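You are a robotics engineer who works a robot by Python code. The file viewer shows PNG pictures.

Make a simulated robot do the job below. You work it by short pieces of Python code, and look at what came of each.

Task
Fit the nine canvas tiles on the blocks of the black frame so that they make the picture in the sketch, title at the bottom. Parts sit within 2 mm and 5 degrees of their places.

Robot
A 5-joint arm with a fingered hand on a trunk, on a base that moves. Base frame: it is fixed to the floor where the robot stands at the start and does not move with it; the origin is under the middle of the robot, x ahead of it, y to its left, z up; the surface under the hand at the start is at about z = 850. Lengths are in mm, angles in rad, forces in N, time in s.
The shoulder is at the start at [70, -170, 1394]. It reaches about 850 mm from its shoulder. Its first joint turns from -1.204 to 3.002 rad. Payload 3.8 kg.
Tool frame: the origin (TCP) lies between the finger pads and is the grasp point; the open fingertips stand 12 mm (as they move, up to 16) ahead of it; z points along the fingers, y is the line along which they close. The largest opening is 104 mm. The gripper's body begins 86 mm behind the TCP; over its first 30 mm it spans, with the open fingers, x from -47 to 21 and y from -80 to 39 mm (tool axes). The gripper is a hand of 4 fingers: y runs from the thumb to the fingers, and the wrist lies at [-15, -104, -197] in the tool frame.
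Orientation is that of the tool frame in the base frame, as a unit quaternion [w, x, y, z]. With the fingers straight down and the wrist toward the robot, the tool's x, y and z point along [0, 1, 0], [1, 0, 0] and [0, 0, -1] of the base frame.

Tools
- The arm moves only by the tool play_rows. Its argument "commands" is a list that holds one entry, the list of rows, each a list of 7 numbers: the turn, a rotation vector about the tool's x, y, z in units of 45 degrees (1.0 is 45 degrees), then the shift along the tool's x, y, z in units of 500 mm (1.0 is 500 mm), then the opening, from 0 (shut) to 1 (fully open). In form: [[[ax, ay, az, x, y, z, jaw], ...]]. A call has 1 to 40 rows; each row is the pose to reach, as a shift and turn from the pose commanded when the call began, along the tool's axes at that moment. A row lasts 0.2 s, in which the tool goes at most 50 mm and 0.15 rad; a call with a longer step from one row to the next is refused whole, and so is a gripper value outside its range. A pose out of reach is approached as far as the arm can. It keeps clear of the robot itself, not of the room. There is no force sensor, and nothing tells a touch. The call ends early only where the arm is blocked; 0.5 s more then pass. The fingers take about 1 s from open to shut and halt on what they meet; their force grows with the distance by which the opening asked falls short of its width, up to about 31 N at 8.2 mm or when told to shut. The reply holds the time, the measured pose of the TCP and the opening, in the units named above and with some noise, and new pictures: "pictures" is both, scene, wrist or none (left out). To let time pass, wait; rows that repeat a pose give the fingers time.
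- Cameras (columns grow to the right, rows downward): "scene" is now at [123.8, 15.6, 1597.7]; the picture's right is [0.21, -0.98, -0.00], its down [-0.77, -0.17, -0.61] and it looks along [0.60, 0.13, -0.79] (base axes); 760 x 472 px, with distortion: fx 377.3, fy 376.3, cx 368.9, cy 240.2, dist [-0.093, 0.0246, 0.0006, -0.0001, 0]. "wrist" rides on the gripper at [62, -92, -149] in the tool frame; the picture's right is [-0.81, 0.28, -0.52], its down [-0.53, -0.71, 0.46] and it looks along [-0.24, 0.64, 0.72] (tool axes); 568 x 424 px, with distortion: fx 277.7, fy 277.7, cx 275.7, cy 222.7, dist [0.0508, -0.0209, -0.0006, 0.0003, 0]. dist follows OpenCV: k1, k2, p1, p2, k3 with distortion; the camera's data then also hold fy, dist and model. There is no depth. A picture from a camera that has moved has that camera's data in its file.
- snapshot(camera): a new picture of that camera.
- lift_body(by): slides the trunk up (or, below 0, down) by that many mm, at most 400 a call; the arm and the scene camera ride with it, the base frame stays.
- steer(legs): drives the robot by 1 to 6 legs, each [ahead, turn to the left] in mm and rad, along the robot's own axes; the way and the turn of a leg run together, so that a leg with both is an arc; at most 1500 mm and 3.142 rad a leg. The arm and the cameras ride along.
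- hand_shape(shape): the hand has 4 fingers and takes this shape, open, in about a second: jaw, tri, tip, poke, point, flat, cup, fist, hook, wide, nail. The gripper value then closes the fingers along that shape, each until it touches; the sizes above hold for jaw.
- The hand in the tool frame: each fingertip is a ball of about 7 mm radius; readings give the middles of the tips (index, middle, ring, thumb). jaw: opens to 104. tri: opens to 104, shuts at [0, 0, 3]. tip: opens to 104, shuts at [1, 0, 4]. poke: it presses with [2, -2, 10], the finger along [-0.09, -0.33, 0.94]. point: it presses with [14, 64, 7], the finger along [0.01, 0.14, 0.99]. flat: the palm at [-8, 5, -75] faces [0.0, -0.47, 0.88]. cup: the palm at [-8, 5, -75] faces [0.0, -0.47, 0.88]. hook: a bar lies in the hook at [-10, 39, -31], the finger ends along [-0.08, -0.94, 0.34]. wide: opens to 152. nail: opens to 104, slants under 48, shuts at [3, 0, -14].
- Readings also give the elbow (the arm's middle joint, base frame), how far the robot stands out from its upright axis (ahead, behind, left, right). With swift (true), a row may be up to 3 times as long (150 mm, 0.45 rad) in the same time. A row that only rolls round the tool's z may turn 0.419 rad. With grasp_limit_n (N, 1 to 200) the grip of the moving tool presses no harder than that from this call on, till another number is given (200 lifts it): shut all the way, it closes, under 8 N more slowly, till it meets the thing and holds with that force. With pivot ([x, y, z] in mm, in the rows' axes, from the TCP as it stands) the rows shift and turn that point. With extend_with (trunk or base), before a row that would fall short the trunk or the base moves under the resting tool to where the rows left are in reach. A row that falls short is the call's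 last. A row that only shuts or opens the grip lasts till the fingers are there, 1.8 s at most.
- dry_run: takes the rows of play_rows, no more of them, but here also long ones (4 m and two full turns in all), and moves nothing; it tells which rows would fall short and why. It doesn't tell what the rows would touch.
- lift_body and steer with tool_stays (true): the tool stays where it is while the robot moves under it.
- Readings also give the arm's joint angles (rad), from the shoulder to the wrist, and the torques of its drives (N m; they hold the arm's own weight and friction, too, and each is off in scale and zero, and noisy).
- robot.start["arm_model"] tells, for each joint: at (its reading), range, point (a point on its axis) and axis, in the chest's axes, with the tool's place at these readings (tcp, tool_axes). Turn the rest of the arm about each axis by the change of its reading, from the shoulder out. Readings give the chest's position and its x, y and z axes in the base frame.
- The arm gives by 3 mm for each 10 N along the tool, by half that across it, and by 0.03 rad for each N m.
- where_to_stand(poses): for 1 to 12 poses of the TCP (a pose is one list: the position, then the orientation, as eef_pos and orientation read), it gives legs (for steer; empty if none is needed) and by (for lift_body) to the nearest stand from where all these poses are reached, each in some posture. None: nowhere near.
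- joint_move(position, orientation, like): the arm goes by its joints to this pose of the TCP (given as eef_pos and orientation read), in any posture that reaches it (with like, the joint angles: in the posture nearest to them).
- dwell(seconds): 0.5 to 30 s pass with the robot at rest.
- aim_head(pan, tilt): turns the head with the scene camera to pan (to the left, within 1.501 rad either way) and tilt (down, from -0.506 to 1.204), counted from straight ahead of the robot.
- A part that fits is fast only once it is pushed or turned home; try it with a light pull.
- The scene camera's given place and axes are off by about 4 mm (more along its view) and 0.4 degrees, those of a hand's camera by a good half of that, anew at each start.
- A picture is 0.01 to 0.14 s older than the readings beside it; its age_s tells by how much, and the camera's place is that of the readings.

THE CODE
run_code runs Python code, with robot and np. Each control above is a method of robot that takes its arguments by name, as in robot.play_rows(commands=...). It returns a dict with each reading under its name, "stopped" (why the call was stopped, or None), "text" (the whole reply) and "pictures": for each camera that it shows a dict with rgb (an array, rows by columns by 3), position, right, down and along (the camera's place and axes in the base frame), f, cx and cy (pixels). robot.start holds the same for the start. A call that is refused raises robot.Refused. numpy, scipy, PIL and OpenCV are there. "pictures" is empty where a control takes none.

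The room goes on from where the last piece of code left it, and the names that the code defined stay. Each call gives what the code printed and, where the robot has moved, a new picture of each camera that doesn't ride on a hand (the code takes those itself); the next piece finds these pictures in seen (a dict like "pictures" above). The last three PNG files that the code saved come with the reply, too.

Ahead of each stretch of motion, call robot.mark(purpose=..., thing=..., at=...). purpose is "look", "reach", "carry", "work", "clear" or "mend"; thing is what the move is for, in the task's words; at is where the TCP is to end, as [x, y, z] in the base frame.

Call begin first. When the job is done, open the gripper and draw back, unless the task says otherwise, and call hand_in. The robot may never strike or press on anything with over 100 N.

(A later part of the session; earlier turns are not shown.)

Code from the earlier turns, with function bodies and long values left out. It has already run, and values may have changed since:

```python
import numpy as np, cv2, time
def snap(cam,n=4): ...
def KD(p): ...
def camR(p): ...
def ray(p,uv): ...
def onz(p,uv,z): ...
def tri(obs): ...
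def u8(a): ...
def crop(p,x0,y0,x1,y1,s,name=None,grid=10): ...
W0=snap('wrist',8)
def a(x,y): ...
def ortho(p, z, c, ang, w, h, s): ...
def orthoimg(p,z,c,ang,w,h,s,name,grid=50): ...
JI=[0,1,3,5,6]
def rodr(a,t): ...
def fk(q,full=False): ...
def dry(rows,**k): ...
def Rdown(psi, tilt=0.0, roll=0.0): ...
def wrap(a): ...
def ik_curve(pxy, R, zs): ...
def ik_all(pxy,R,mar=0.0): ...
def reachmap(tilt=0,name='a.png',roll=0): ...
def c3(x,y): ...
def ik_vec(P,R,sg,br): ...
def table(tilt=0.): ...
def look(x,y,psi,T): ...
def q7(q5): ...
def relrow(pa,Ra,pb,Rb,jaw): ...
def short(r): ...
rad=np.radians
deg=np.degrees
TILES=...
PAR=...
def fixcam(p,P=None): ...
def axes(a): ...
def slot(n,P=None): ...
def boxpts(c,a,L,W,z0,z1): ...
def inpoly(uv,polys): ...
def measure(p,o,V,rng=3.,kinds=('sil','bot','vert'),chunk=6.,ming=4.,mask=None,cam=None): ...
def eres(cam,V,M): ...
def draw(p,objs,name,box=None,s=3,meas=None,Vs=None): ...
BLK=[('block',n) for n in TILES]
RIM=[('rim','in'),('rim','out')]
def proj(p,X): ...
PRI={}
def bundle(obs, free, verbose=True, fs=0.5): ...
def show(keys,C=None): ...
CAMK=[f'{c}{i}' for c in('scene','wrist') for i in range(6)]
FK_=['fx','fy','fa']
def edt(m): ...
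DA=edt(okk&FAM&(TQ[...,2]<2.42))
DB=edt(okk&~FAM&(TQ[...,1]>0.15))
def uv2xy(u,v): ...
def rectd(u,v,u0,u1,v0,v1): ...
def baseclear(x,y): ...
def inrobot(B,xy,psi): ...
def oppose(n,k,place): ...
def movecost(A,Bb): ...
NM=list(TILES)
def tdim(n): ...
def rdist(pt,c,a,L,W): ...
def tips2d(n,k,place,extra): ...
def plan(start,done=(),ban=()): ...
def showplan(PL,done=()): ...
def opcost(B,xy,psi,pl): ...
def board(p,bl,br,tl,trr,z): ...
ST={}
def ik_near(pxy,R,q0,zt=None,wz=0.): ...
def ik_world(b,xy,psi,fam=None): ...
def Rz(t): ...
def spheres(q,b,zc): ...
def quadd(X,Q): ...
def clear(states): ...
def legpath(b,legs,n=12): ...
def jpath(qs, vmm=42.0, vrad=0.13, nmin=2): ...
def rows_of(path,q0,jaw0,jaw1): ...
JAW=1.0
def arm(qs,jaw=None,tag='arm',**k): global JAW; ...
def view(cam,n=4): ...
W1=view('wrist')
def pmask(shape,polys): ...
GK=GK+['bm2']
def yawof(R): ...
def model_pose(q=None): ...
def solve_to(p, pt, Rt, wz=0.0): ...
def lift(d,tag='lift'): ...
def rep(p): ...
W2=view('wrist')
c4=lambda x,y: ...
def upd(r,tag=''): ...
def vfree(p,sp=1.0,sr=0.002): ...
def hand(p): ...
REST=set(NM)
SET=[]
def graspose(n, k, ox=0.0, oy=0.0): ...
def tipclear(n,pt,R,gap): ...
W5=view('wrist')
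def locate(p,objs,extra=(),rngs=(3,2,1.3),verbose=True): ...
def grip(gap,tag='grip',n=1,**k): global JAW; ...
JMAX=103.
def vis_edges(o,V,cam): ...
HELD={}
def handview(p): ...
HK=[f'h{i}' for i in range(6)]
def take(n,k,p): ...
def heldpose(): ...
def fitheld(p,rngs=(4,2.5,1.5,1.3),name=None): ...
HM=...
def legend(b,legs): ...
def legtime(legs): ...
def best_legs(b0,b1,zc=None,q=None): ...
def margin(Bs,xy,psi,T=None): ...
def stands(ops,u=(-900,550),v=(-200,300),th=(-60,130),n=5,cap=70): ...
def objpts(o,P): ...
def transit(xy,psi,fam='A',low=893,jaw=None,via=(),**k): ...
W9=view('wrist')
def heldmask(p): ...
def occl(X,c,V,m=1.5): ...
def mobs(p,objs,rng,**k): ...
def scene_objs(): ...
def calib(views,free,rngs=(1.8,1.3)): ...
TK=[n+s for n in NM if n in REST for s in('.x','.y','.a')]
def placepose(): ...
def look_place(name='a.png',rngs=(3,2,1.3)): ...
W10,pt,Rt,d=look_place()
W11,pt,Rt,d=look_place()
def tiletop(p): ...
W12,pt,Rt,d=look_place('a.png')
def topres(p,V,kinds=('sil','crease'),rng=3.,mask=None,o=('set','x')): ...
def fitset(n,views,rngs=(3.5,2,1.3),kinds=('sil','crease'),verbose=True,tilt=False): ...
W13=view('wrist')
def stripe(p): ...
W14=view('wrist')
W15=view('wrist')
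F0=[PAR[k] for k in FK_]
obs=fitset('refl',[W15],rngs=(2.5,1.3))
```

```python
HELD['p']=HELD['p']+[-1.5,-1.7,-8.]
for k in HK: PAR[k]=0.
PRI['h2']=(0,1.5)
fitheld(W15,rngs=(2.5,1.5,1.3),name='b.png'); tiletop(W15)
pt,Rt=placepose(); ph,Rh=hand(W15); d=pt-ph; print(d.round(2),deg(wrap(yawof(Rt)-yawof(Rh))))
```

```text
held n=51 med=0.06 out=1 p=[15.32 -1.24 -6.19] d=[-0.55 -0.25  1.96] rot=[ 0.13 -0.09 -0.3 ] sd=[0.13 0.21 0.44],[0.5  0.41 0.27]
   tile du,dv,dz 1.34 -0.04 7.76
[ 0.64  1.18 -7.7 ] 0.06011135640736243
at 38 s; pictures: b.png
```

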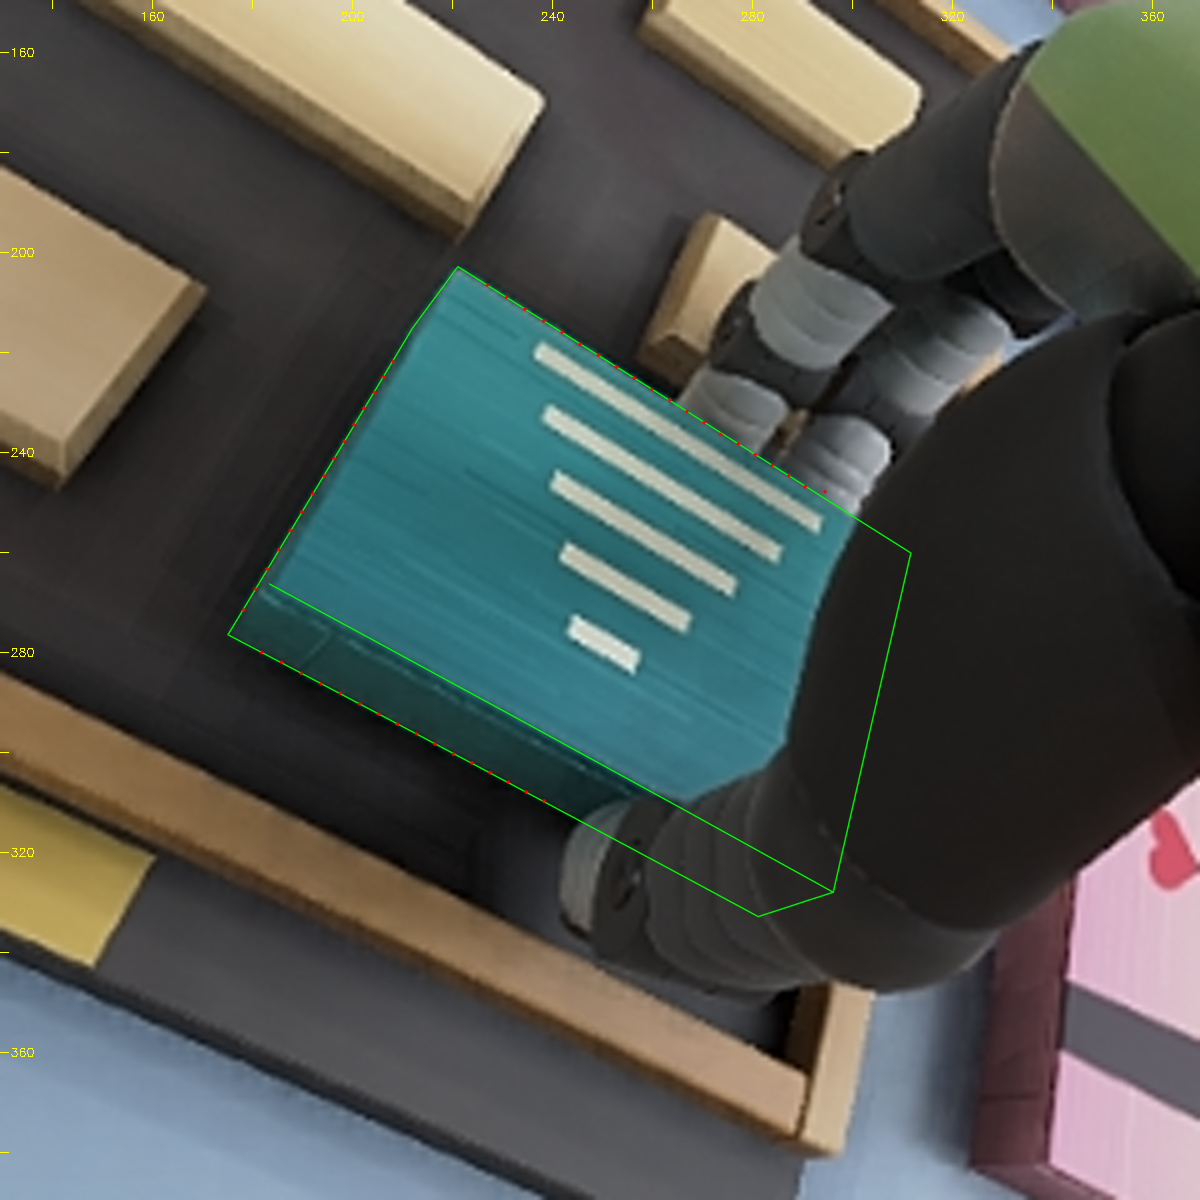

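```python
robot.mark(purpose='carry',thing='canvas tile with the reflection',at=[float(v) for v in pt])
q,e,z=solve_to(W15,pt,Rt); arm([q],nmin=1); lift(pt[2]+3.5-z)
robot.mark(purpose='clear',thing='canvas tile with the reflection',at=[float(pt[0]),float(pt[1]),930.])
grip(54,'open')
W16=view('wrist'); W16['mask']=W12['mask']; W16['hmask']=HM[50]; locate(W16,[o for o in scene_objs() if o[0]!='tile']); rep(W16)
for s_ in('.du','.dv','.dz','.da'): PAR['refl'+s_]=0.
obs=fitset('refl',[W16],rngs=(2.5,1.3),kinds=('sil','crease','bot'))
draw(W16,[('set','refl')],'a.png',(130,150,370,390),5,[obs[0][1][0][1]]);
```

```text
[arm 1] t=38.7 stop=None eef=[521.6, 66.7, 880.4] yaw=-24.4 gap=46.0 chest=[249.8, 537.0, 1274.5] th=-16.0 tq=[ 6.55  7.63  0.79 -0.23  0.05]
[lift] t=39.6 stop=None eef=[522.1, 67.8, 875.6] yaw=-24.4 gap=45.3 chest=[249.9, 536.3, 1270.9] th=-16.0 tq=[ 7.    6.65  1.08 -0.25  0.01]
[open] t=40.6 stop=None eef=[522.4, 67.5, 875.6] yaw=-24.4 gap=53.7 chest=[250.1, 536.1, 1270.9] th=-16.0 tq=[ 6.69  6.98  1.09 -0.14  0.04]
   tips [[8.7, 33.8, 3.2], [-9.9, 33.6, 4.4], [-25.7, -5.1, -64.2], [0.0, -35.4, 2.9]]
n 493 rms 0.73
v19.0=0.56, v19.1=0.68, v19.2=3.31, v19.3=-0.01, v19.4=0.32, v19.5=-0.18
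hand [519.01  67.21 877.42] yaw -24.63 tilt [-0.42 -0.5 ] | model-hand [ 3.8 -0.7 -1. ] eef-hand [ 3.4  0.3 -1.8]
  set n=63 med=0.06 refl.du=0.20±0.093, refl.dv=-1.58±0.19, refl.dz=1.23±0.33, refl.da=-0.20±0.0036
at 41 s; pictures: scene, a.png
```

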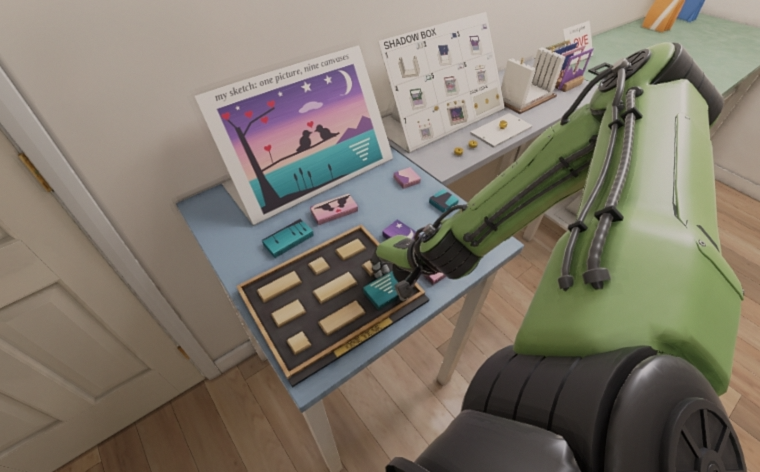

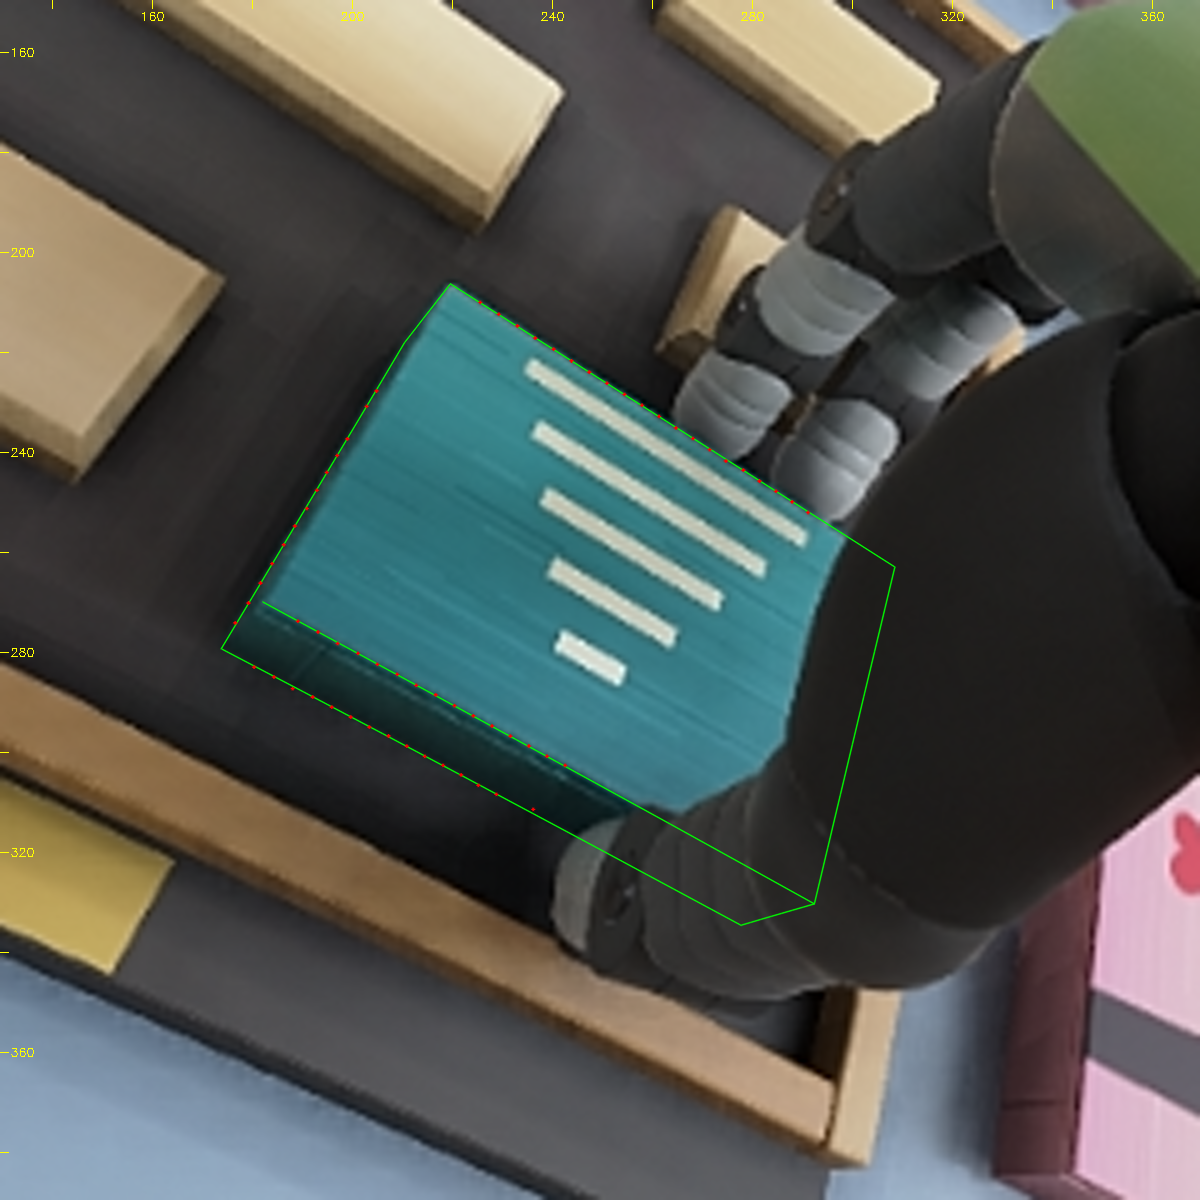

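```python
crop(W15,90,150,190,260,11,'a.png')
_obj2=objpts
def objpts(o,P):
    if o[0] in('block','foot'):
        n=o[1]; c=slot(n,P); L=P['L%d'%TILES[n][0]]; zm=P['zb']-P['ch']
        lo=boxpts(c,P['fa'],L-2*P['bm2'],P['W']-2*P['bm2'],P['zp'],zm)
        if o[0]=='foot': return lo
        return np.vstack([boxpts(c,P['fa'],L-2*P['bm'],P['W']-2*P['bm'],zm,P['zb'])[:4],lo[:4]])
    return _obj2(o,P)
def scene_objs(): return [('tile',n) for n in NM if n in REST]+[('set',n) if n in SET else ('block',n) for n in NM]+RIM
def kinds_of(p,o):
    if p['cam']=='scene': return ('sil',) if o[0] in('rim','block') else ('sil','bot','vert')
    return {'rim':('sil','bot','crease'),'block':('sil','bot','crease'),'foot':('bot',),'set':('sil','crease'),'tile':('sil','bot','vert')}[o[0]]
def mobs(p,objs,rng,**k):
    cam=fixcam(p); c=cam['position']; sol=[(o,objpts(o,PAR)) for o in objs if o[0] in('tile','set')]; res=[]
    for o in objs:
        V=objpts(o,PAR); M=measure(p,o,V,rng,cam=cam,mask=p.get('mask'),kinds=kinds_of(p,o))
        if len(M):
            X=V[M[:,0].astype(int)]*(1-M[:,2:3])+V[M[:,1].astype(int)]*M[:,2:3]; bad=np.zeros(len(M),bool)
            for o2,V2 in sol:
                if o2!=o: bad|=occl(X,c,V2)
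            M=M[~bad]
        res.append((o,M))
    return res
def coarse(p,objs,span=4.):
    cam=fixcam(p); c=cam['position']; H,Wd=p['rgb'].shape[:2]; g=cv2.GaussianBlur(p['rgb'].astype(np.float32),(0,0),.7)
    gx=cv2.Sobel(g,cv2.CV_32F,1,0)/8; gy=cv2.Sobel(g,cv2.CV_32F,0,1)/8; Xs=[];Ns=[]; sol=[(o,objpts(o,PAR)) for o in objs if o[0] in('tile','set')]
    for o in objs:
        V=objpts(o,PAR)
        for i,j,k in vis_edges(o,V,c):
            if k not in kinds_of(p,o) or (k=='bot' and o[0] in('block','rim')): continue
            X=V[i]+np.linspace(.08,.92,max(2,int(np.linalg.norm(V[i]-V[j])/6)))[:,None]*(V[j]-V[i]); uv=proj(cam,X); t=proj(cam,X+(V[j]-V[i])*1e-3)-uv
            ok=(uv.min(1)>10)&(uv[:,0]<Wd-11)&(uv[:,1]<H-11)&((X-c)@cam['along']>40)
            for o2,V2 in sol:
                if o2!=o: ok&=~occl(X,c,V2)
            if p.get('mask') is not None: ok[ok]=~p['mask'][uv[ok,1].round().astype(int),uv[ok,0].round().astype(int)]
            t=t[ok]/np.linalg.norm(t[ok],axis=1,keepdims=True); Xs.append(X[ok]); Ns.append(np.c_[-t[:,1],t[:,0]])
    X=np.vstack(Xs); N=np.vstack(Ns); a=np.arange(-span,span+.1,.8); D=np.stack(np.meshgrid(a,a,a,indexing='ij'),-1).reshape(-1,3)
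    uv=proj(cam,X[None]-D[:,None]).astype(np.float32); G=cv2.remap(gx,uv[...,0],uv[...,1],cv2.INTER_LINEAR)*N[None,:,:1]+cv2.remap(gy,uv[...,0],uv[...,1],cv2.INTER_LINEAR)*N[None,:,1:]
    sc=np.sqrt(np.linalg.norm(G,axis=-1)).mean(1)*(1-0.002*(D**2).sum(1)); return D[sc.argmax()]
def locate(p,objs,extra=(),rngs=(1.8,1.3,1.1),verbose=True,span=4.):
    ks=vfree(p)
    for k in ks: PAR[k]=0.
    d=coarse(p,objs,span)
    for i in range(3): PAR[ks[i]]=d[i]
    for rng in rngs:
        obs=[(p,mobs(p,objs,rng),1)]; C=bundle(obs,ks+list(extra),verbose=False,fs=.4)
    e=np.concatenate([eres(fixcam(p),objpts(o,PAR),M) for o,M in obs[0][1] if len(M)]); p['obs']=obs[0][1]; p['objs']=objs
    if verbose: print(f'  locate n={len(e)} med={np.median(np.abs(e)):.2f} coarse={d.round(1)}',end=' '); show(ks+list(extra))
    return len(e),np.median(np.abs(e))
PAR.update(ch=4.5,bm2=8.8); PRI['ch']=(4.5,2); GK=[k for k in GK if k!='ch']+['ch']
O0=scene_objs()
for p in (W10,W11,W14,W15,W16): locate(p,O0)
CAL=[W0,W1,W2,W5,W9,W10,W15]
C=calib(CAL,[k for k in CAMK if k[0]=='w']+TK+FK_+GK,rngs=(1.3,1.1)); show(GK+FK_,C); show(CAMK[6:],C)
draw(W15,BLK,'b.png',(90,150,190,260),11,[M for o,M in W15['obs']])
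locate(W16,O0); rep(W16)
for s_ in('.du','.dv','.dz','.da'): PAR['refl'+s_]=0.
obs=fitset('refl',[W16],rngs=(2,1.3),kinds=('sil','crease','bot'))
```

```text
locate n=613 med=0.10 coarse=[-0.   0.8 -0. ] v13.0=0.10, v13.1=0.76, v13.2=0.92, v13.3=-0.02, v13.4=0.14, v13.5=0.08
  locate n=597 med=0.10 coarse=[-0. -0. -0.] v14.0=0.42, v14.1=0.44, v14.2=-0.30, v14.3=0.01, v14.4=0.01, v14.5=-0.00
  locate n=586 med=0.11 coarse=[-0.8 -0.  -0. ] v17.0=-0.81, v17.1=-0.25, v17.2=0.24, v17.3=0.02, v17.4=0.09, v17.5=-0.00
  locate n=595 med=0.09 coarse=[-0.  -0.   0.8] v18.0=0.45, v18.1=0.17, v18.2=0.78, v18.3=-0.01, v18.4=0.04, v18.5=-0.04
  locate n=595 med=0.10 coarse=[ 1.6 -0.   0.8] v19.0=1.08, v19.1=-0.40, v19.2=1.14, v19.3=0.02, v19.4=0.02, v19.5=0.05
n 3538 rms 0.38
n 3720 rms 0.34
zt=851.34±1.3, T=16.81±0.11, W=50.33±0.1, L0=50.18±0.11, L1=75.21±0.14, L2=101.11±0.19, zp=861.33±1.2, zb=868.38±1.2, bm=11.02±0.045, gx=14.48±0.11, gy=14.45±0.1, ri=14.42±0.063, rw=6.78±0.03, zr=867.98±1.2, bm2=9.19±0.051, ch=3.07±0.055, fx=621.01±0.47, fy=136.37±0.46, fa=-23.95±0.0019
wrist0=0.83±0.78, wrist1=-0.76±0.72, wrist2=0.32±1, wrist3=-0.26±0.0011, wrist4=-0.07±0.00094, wrist5=-0.06±0.0014
  locate n=689 med=0.08 coarse=[ 0.8 -0.8  0.8] v19.0=0.79, v19.1=-0.82, v19.2=0.71, v19.3=0.02, v19.4=-0.06, v19.5=0.07
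hand [520.66  66.02 875.16] yaw -24.38 tilt [-0.04 -0.48] | model-hand [2.1 0.5 1.3] eef-hand [1.7 1.5 0.4]
  set n=64 med=0.06 refl.du=0.10±0.092, refl.dv=0.08±0.2, refl.dz=-0.56±0.33, refl.da=-0.06±0.0036
at 41 s; pictures: a.png, b.png
```

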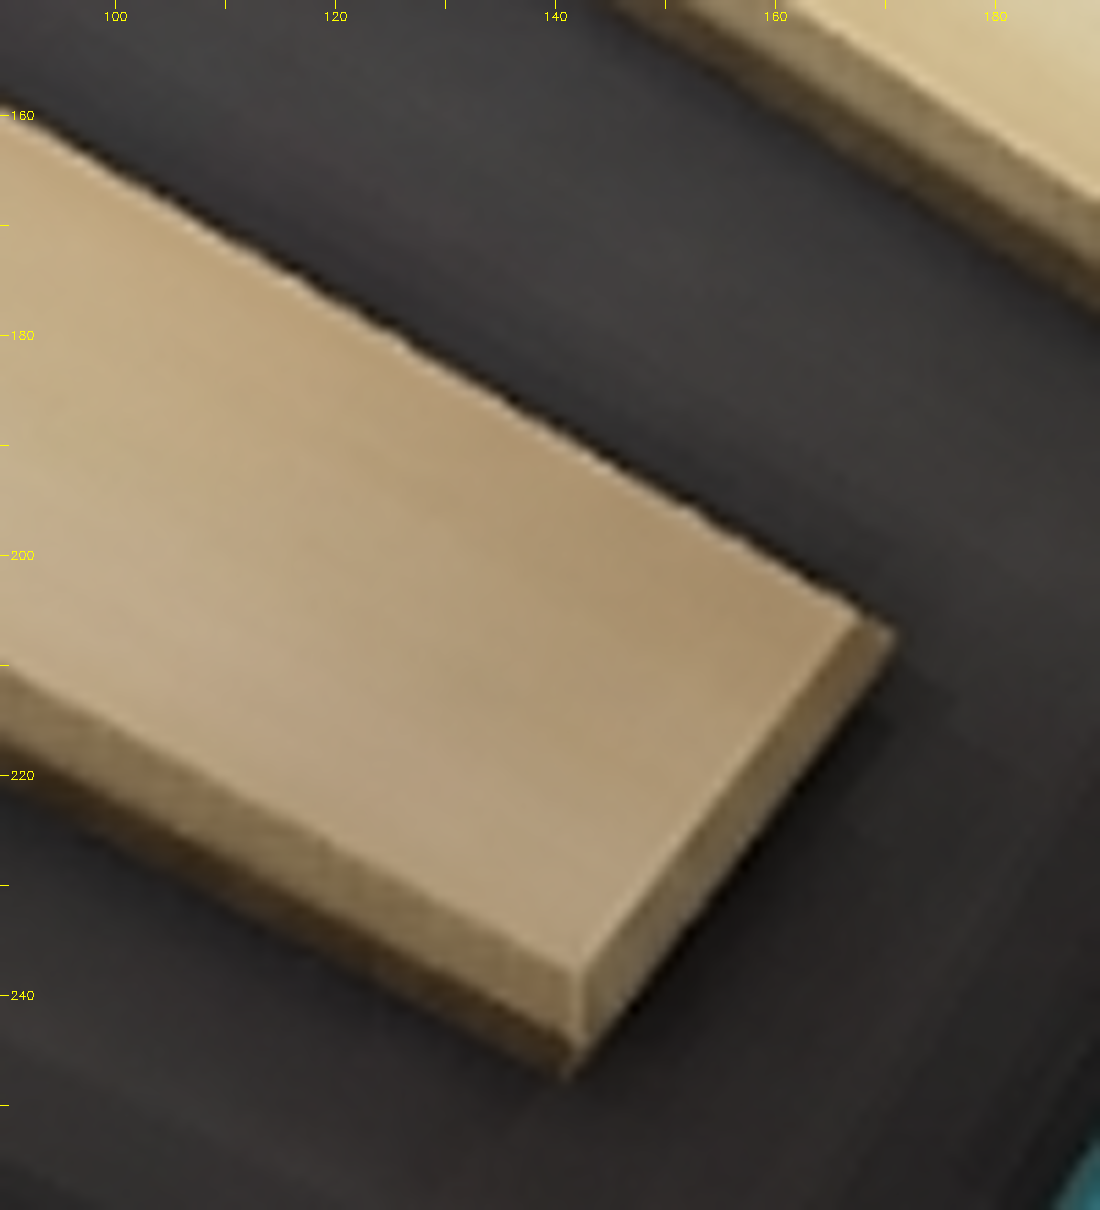

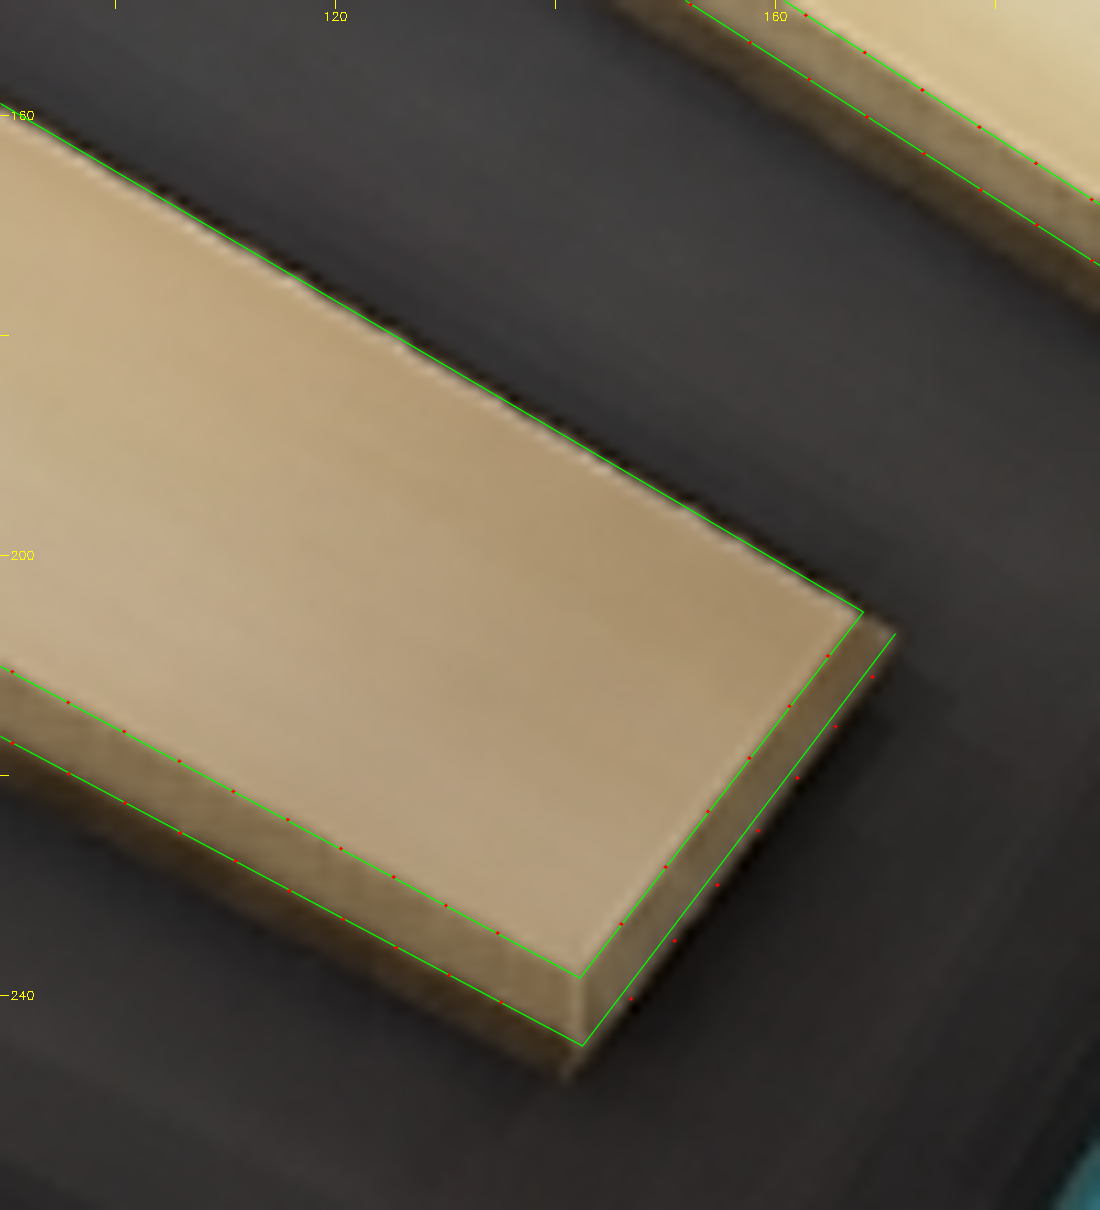

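```python
SET.append('refl'); HELD.clear()
OFF=np.array([1.8,.5])
def setoff(p):
    global OFF
    OFF=(model_pose()[0]-hand(p)[0])[:2]
def needlift(xy,psi,fam,b1=None,legs=(),low=897,via=()):
    b1=ST['b'] if b1 is None else b1; q=ik_world(b1,xy,psi,fam); zc=ST['pc'][2]
    c=clear([(ST['q'],b,zc) for b in legpath(ST['b'],legs)]+[(qq,b1,zc) for qq in jpath([ST['q']]+list(via)+[q])]); return low-c['low']
def transit(xy,psi,fam='A',low=890,jaw=None,via=(),**k):
    xy=np.asarray(xy)+OFF; q=ik_world(ST['b'],xy,psi,fam); path=jpath([ST['q']]+list(via)+[q]); c=clear([(qq,ST['b'],ST['pc'][2]) for qq in path])
    print('  transit',q[JI].round(2),'TZ',fk(q)[0][2].round(0),'margin',margin(ST['b'][None],xy,psi,DA if fam=='A' else DB).round(0),{k_:float(v) for k_,v in c.items()})
    assert c['sketch']>12 and c['box']>12
    if c['low']<low: lift(low+4-c['low'])
    return arm(list(via)+[q],jaw,**k)
def gw(n,k): return tdim(n)[0 if k%2 else 1]
def handmask(gap):
    key=int(round(gap/6))
    if key not in HMK:
        cam=fixcam(handview(W1)); m=W1['mask']|HM[50] if gap<66 else pmask((424,568),[[(568,195),(430,162),(370,143),(338,148),(300,190),(296,256),(282,295),(335,348),(385,300),(420,365),(470,395),(480,424),(568,424)]])
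        m=m.astype(np.uint8); h=gap/2+7.5
        for x,s in((9,1),(-9,1),(0,-1)):
            a_=np.array([x,s*h,3.5]); b_=np.array([x,s*(h+(8 if s>0 else 14))-0,-22.]); c_=np.array([x,s*(h*.5+30) if s>0 else -(h*.4+32),-50.])
            for P0,P1,r_ in((a_,b_,9),(b_,c_,12)):
                for t in np.linspace(0,1,8):
                    X=P0+(P1-P0)*t; uv=proj(cam,X); cv2.circle(m,(int(uv[0]),int(uv[1])),int(277*r_/((X-cam['position'])@cam['along'])+2),1,-1)
        HMK[key]=m.astype(bool)
    return HMK[key]
HMK={}
def look_pick(n,k,ox,oy,name='a.png',box=(60,90,400,400)):
    p=view('wrist'); p['mask']=p['hmask']=handmask(JAW*JMAX); ks=[n+'.x',n+'.y',n+'.a']; old=np.array([PAR[k_] for k_ in ks])
    for k_,sg in zip(ks,(3,3,.05)): PRI[k_]=(PAR[k_],sg)
    locate(p,scene_objs(),extra=ks); rep(p); setoff(p)
    for k_ in ks: PRI.pop(k_)
    o=('tile',n); M=dict(p['obs'])[o]; e=eres(fixcam(p),objpts(o,PAR),M) if len(M) else np.array([9.]); good=int((np.abs(e)<.5).sum())
    pt,Rt=graspose(n,k,ox,oy); pt[2]=PAR['zt']+PAR['T']-.7; ph,Rh=hand(p); d=pt-ph; dy=deg(wrap(yawof(Rt)-yawof(Rh)))
    print(f'  tile edges {good}/{len(M)} moved',(np.array([PAR[k_] for k_ in ks])-old)[:2].round(2),'to go tool xy',(Rh.T@np.r_[d[:2],0])[:2].round(2),'z',d[2].round(2),'yaw',dy.round(2))
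    if name: draw(p,p['objs'],name,box,s=3.4,meas=[M])
    return p,pt,Rt,d,good,dy
n,k,ox,oy='cloud',1,2.,-1.
pt,Rt=graspose(n,k,ox,oy); print(tipclear(n,pt,Rt,62))
lift(max(28,needlift(pt[:2],yawof(Rt),'A')))
robot.mark(purpose='reach',thing='canvas tile with the cloud',at=[float(pt[0]),float(pt[1]),867.])
transit(pt[:2],yawof(Rt),jaw=62/JMAX)
p,pt,Rt,d,good,dy=look_pick(n,k,ox,oy,box=(0,0,400,424))
```

```text
({'root': 14.9}, 197.9)
[lift] t=41.9 stop=None eef=[521.3, 66.7, 933.7] yaw=-24.5 gap=54.2 chest=[249.1, 537.6, 1329.9] th=-16.0 tq=[ 6.62  7.2   0.87 -0.37  0.07]
  transit [-0.96  1.73  1.21  0.24  1.9 ] TZ -385.0 margin [94.] {'sketch': 238.0, 'box': 258.0, 'low': 898.0, 'base': 15.0}
[arm 9] t=44.4 stop=None eef=[457.9, -189.1, 943.5] yaw=-27.5 gap=61.7 chest=[249.0, 536.6, 1329.2] th=-16.0 tq=[ 5.62 10.39 -2.37 -0.28  0.03]
  locate n=320 med=0.12 coarse=[ 0.8  0.8 -0. ] v20.0=0.11, v20.1=1.16, v20.2=0.03, v20.3=-0.03, v20.4=-0.11, v20.5=-0.03, cloud.x=456.75, cloud.y=-183.18, cloud.a=-117.85
hand [ 457.3  -187.71  943.28] yaw -27.57 tilt [0.14 0.29] | model-hand [ 0.8 -0.2  2.2] eef-hand [ 0.6 -1.4  0.2]
  tile edges 26/26 moved [0.13 1.  ] to go tool xy [ 1.76 -1.59] z -75.82 yaw -0.28
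at 44 s; pictures: scene, a.png
```

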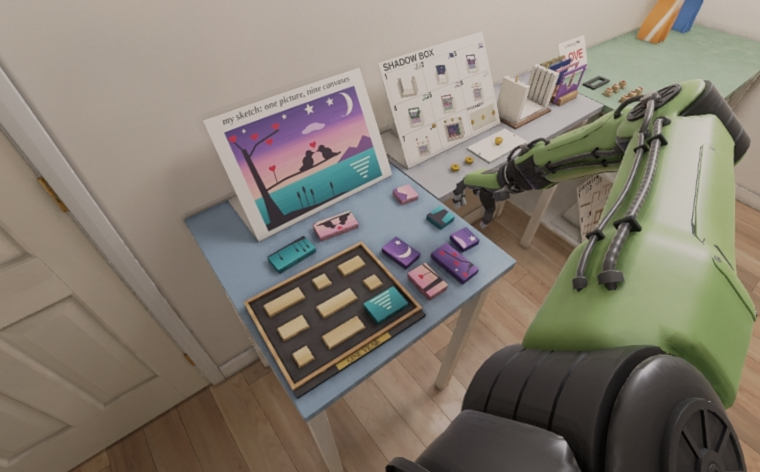

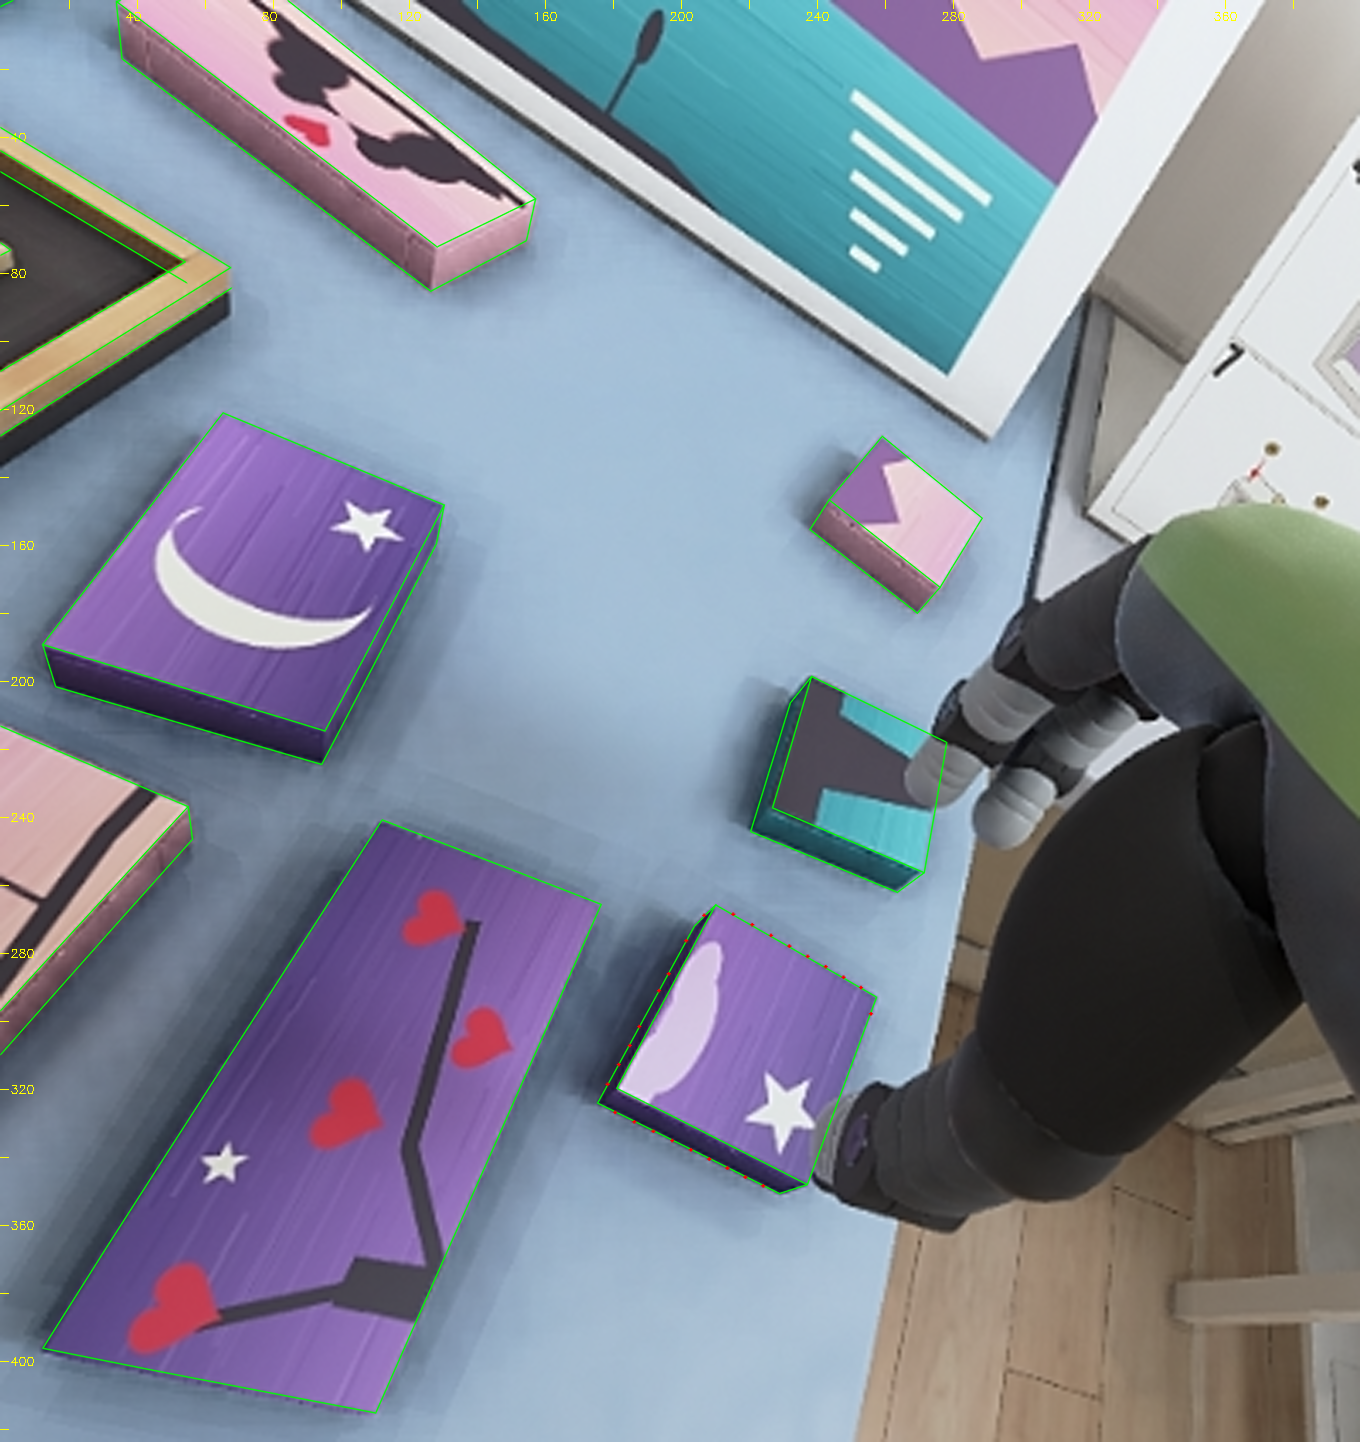

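```python
def down_and_grip(n,k,ox,oy,d,name='a.png'):
    lift(d[2])
    p,pt,Rt,d,good,dy=look_pick(n,k,ox,oy,name)
    dl=Rt.T@d; w=gw(n,k)
    if good<12 or abs(dl[0])>7 or abs(dl[1])>5 or abs(dy)>4: print('NOT GRIPPED'); return None
    if not -1.8<d[2]<2.2:
        lift(d[2]); p,pt,Rt,d,good,dy=look_pick(n,k,ox,oy,name)
    grip(w-7); take(n,k,p); HELD['w']=int(round(w/25)*25)
    HELD['p'][1]=-1.2
    PRI['h3']=PRI['h4']=(0,.009)
    return p
p=down_and_grip(n,k,ox,oy,d)
if p:
    p2=view('wrist'); fitheld(p2,rngs=(2.5,1.5,1.3),name='b.png')
    pt,Rt=placepose()
    bs=stands([(pt[:2],yawof(Rt)),oppose('moon',1,0),oppose('moon',1,1),oppose('root',1,0)],cap=55)
    for th in np.arange(-8,9,2.):
        b=np.r_[ST['b'][:2],rad(th)][None]; print(th,[float(margin(b,*o).round(0)[0]) for o in [(pt[:2],yawof(Rt)),oppose('moon',1,0),oppose('moon',1,1),oppose('root',1,0)]])
```

```text
[lift] t=45.8 stop=None eef=[458.3, -188.8, 868.1] yaw=-27.6 gap=61.7 chest=[249.5, 536.0, 1251.7] th=-16.0 tq=[ 6.85  9.15 -2.35 -0.3   0.02]
  locate n=241 med=0.16 coarse=[-0.8  2.4  1.6] v21.0=-0.15, v21.1=2.09, v21.2=0.95, v21.3=0.04, v21.4=-0.07, v21.5=-0.03, cloud.x=456.84, cloud.y=-183.14, cloud.a=-117.78
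hand [ 457.65 -187.74  867.37] yaw -27.75 tilt [-0.08  0.06] | model-hand [ 1.4 -0.8  0.3] eef-hand [ 0.6 -1.1  0.7]
  tile edges 19/19 moved [0.09 0.04] to go tool xy [ 1.69 -1.86] z 0.08 yaw -0.02
[grip] t=47.1 stop=None eef=[458.1, -188.7, 867.6] yaw=-27.6 gap=42.5 chest=[249.5, 535.6, 1251.7] th=-16.0 tq=[ 6.29 10.11 -2.55 -0.18  0.05]
   tips [[9.3, 29.1, 4.0], [-9.8, 29.5, 2.2], [-25.2, -6.4, -60.9], [-0.3, -31.8, 3.0]]
held n=36 med=0.11 out=0 p=[ 3.17 -0.97 -1.32] d=[-0.52  0.23 -0.55] rot=[-0.21  0.1  -1.28] sd=[0.16 0.26 0.45],[0.48 0.49 0.33]
  u,v,th=(-585,40,-2) margins [58. 65. 63. 54.] 0.9
  u,v,th=(-555,10,2) margins [51. 63. 60. 60.] 6.3
  u,v,th=(-570,25,0) margins [54. 64. 62. 56.] 6.5
  u,v,th=(-495,-20,8) margins [50. 54. 64. 70.] 6.9
  u,v,th=(-510,-5,6) margins [54. 52. 68. 70.] 7.1
-8.0 [14.0, 116.0, 27.0, 44.0]
-6.0 [28.0, 100.0, 41.0, 44.0]
-4.0 [43.0, 84.0, 51.0, 47.0]
-2.0 [56.0, 67.0, 61.0, 49.0]
0.0 [69.0, 49.0, 59.0, 47.0]
2.0 [82.0, 34.0, 49.0, 44.0]
4.0 [85.0, 19.0, 44.0, 44.0]
6.0 [75.0, 5.0, 36.0, 40.0]
8.0 [64.0, 0.0, 27.0, 33.0]
at 47 s; pictures: scene, a.png, b.png
```

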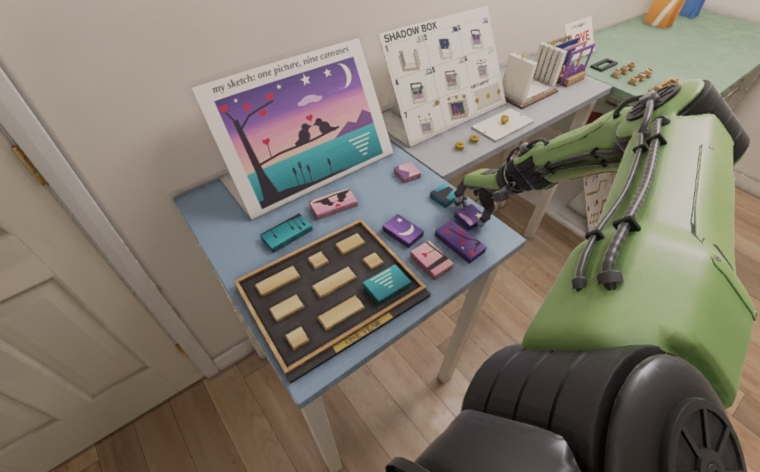

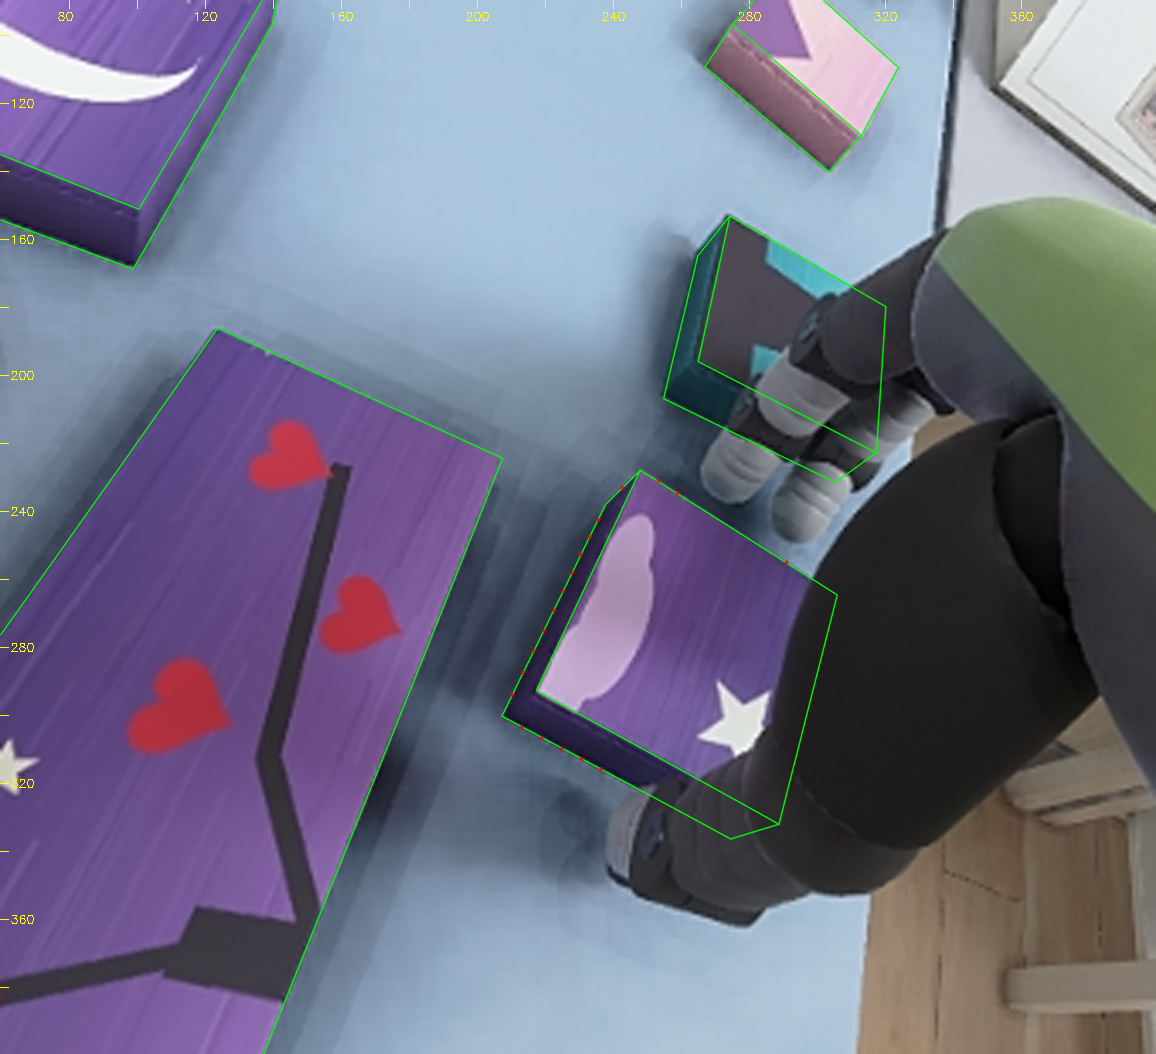

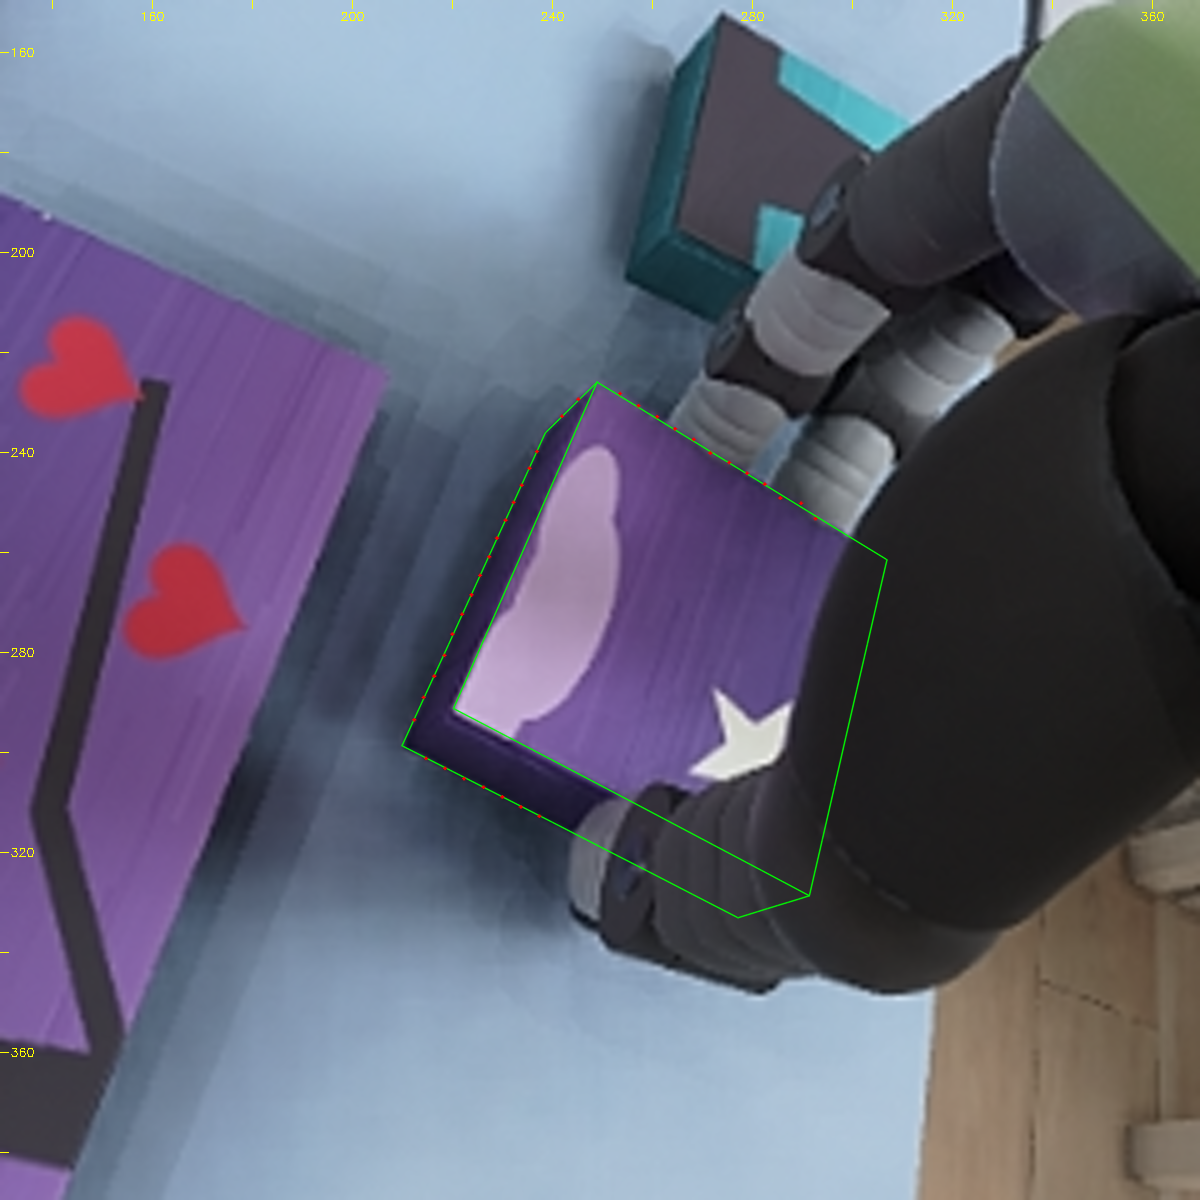

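```python
def carry(name,legs=(),fam='A',minup=40,via=()):
    pt,Rt=placepose(); robot.mark(purpose='carry',thing=name,at=[float(v) for v in pt])
    lift(max(minup,needlift(pt[:2],yawof(Rt),fam,legend(ST['b'],legs),legs,via=via)))
    if legs: upd(robot.steer(legs=[list(map(float,l)) for l in legs]),'steer')
    transit(pt[:2],yawof(Rt),fam,via=via)
def look_place(name='a.png',bias=(0,0)):
    p=view('wrist'); M=fitheld(p,rngs=(2.2,1.5,1.3)); p['hmask']=HM[HELD['w']]; p['mask']=heldmask(p); ne,med=locate(p,scene_objs()); rep(p); setoff(p)
    pt,Rt=placepose(); pt=pt+Rt@np.r_[bias,0]; ph,Rh=hand(p); d=pt-ph; dy=deg(wrap(yawof(Rt)-yawof(Rh))); print('  to go tool xy',(Rh.T@np.r_[d[:2],0])[:2].round(2),'z',d[2].round(2),'yaw',dy.round(2))
    if name:
        V=objpts(('held',HELD['n']),PAR)@Rh.T+ph
        draw(p,p['objs'],name,(40,60,400,410),s=3.3,Vs=[(('held',HELD['n']),V)],meas=[M])
    e=eres(fixcam(handview(p)),objpts(('held',HELD['n']),PAR),M)
    ok=ne>120 and med<.2 and (np.abs(e)<.6).sum()>20 and (np.abs(e)<.6).mean()>.7
    return p,pt,Rt,d,dy,ok
def approach(bias=(0,0),h=18):
    p,pt,Rt,d,dy,ok=look_place(bias=bias)
    if not ok or np.linalg.norm(d[:2])>12: print('CHECK'); return p,pt,Rt,d,dy,False
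    if -d[2]>h+12:
        lift(d[2]+h); p,pt,Rt,d,dy,ok=look_place(bias=bias)
    return p,pt,Rt,d,dy,ok
carry('canvas tile with the cloud',[(0,rad(-2)-ST['b'][2])])
p,pt,Rt,d,dy,ok=approach()
```

```text
[lift] t=48.3 stop=None eef=[459.0, -189.0, 918.5] yaw=-27.6 gap=45.5 chest=[249.9, 536.0, 1304.0] th=-16.0 tq=[ 6.03 10.23 -3.24 -0.16  0.1 ]
[steer] t=49.8 stop=None eef=[627.7, -116.1, 920.2] yaw=-13.6 gap=44.9 chest=[248.7, 536.1, 1305.2] th=-2.1 tq=[ 7.02  9.64 -2.92 -0.13  0.  ]
  transit [-0.9   2.09  1.43  0.83  1.13] TZ -309.0 margin [54.] {'sketch': 123.0, 'box': 227.0, 'low': 900.0, 'base': 14.0}
[arm 13] t=52.8 stop=None eef=[679.6, 96.8, 994.4] yaw=64.5 gap=44.6 chest=[249.9, 537.2, 1303.2] th=-2.1 tq=[ 1.076e+01  8.920e+00 -2.560e+00  3.300e-01  1.000e-02]
held n=36 med=0.12 out=1 p=[ 3.51 -1.38 -0.92] d=[-0.18 -0.18 -0.15] rot=[ 0.01  0.22 -1.35] sd=[0.16 0.27 0.45],[0.48 0.48 0.34]
  locate n=514 med=0.12 coarse=[ 0.8 -0.  -0. ] v23.0=0.76, v23.1=0.43, v23.2=0.75, v23.3=-0.10, v23.4=0.02, v23.5=0.10
hand [678.68  97.   994.92] yaw 64.51 tilt [-0.16  0.13] | model-hand [ 2.   0.5 -0.3] eef-hand [ 0.9 -0.2 -0.5]
  to go tool xy [0.34 0.9 ] z -117.7 yaw 0.21
[lift] t=54.5 stop=None eef=[681.0, 97.0, 896.2] yaw=64.5 gap=45.0 chest=[249.8, 537.6, 1207.1] th=-2.1 tq=[ 9.88  7.85 -2.2   0.17  0.  ]
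held n=36 med=0.11 out=2 p=[ 3.49 -1.72 -0.96] d=[-0.21 -0.52 -0.19] rot=[-0.01  0.22 -2.15] sd=[0.16 0.26 0.45],[0.48 0.48 0.34]
  locate n=634 med=0.15 coarse=[-0.8 -1.6 -0. ] v24.0=-0.42, v24.1=-1.61, v24.2=0.04, v24.3=-0.01, v24.4=0.05, v24.5=0.01
hand [678.81  96.45 896.49] yaw 64.51 tilt [-0.   -0.25] | model-hand [2.  1.3 0.2] eef-hand [ 2.2  0.5 -0.3]
  to go tool xy [0.7  1.62] z -19.31 yaw -0.58
at 54 s; pictures: scene, a.png
```

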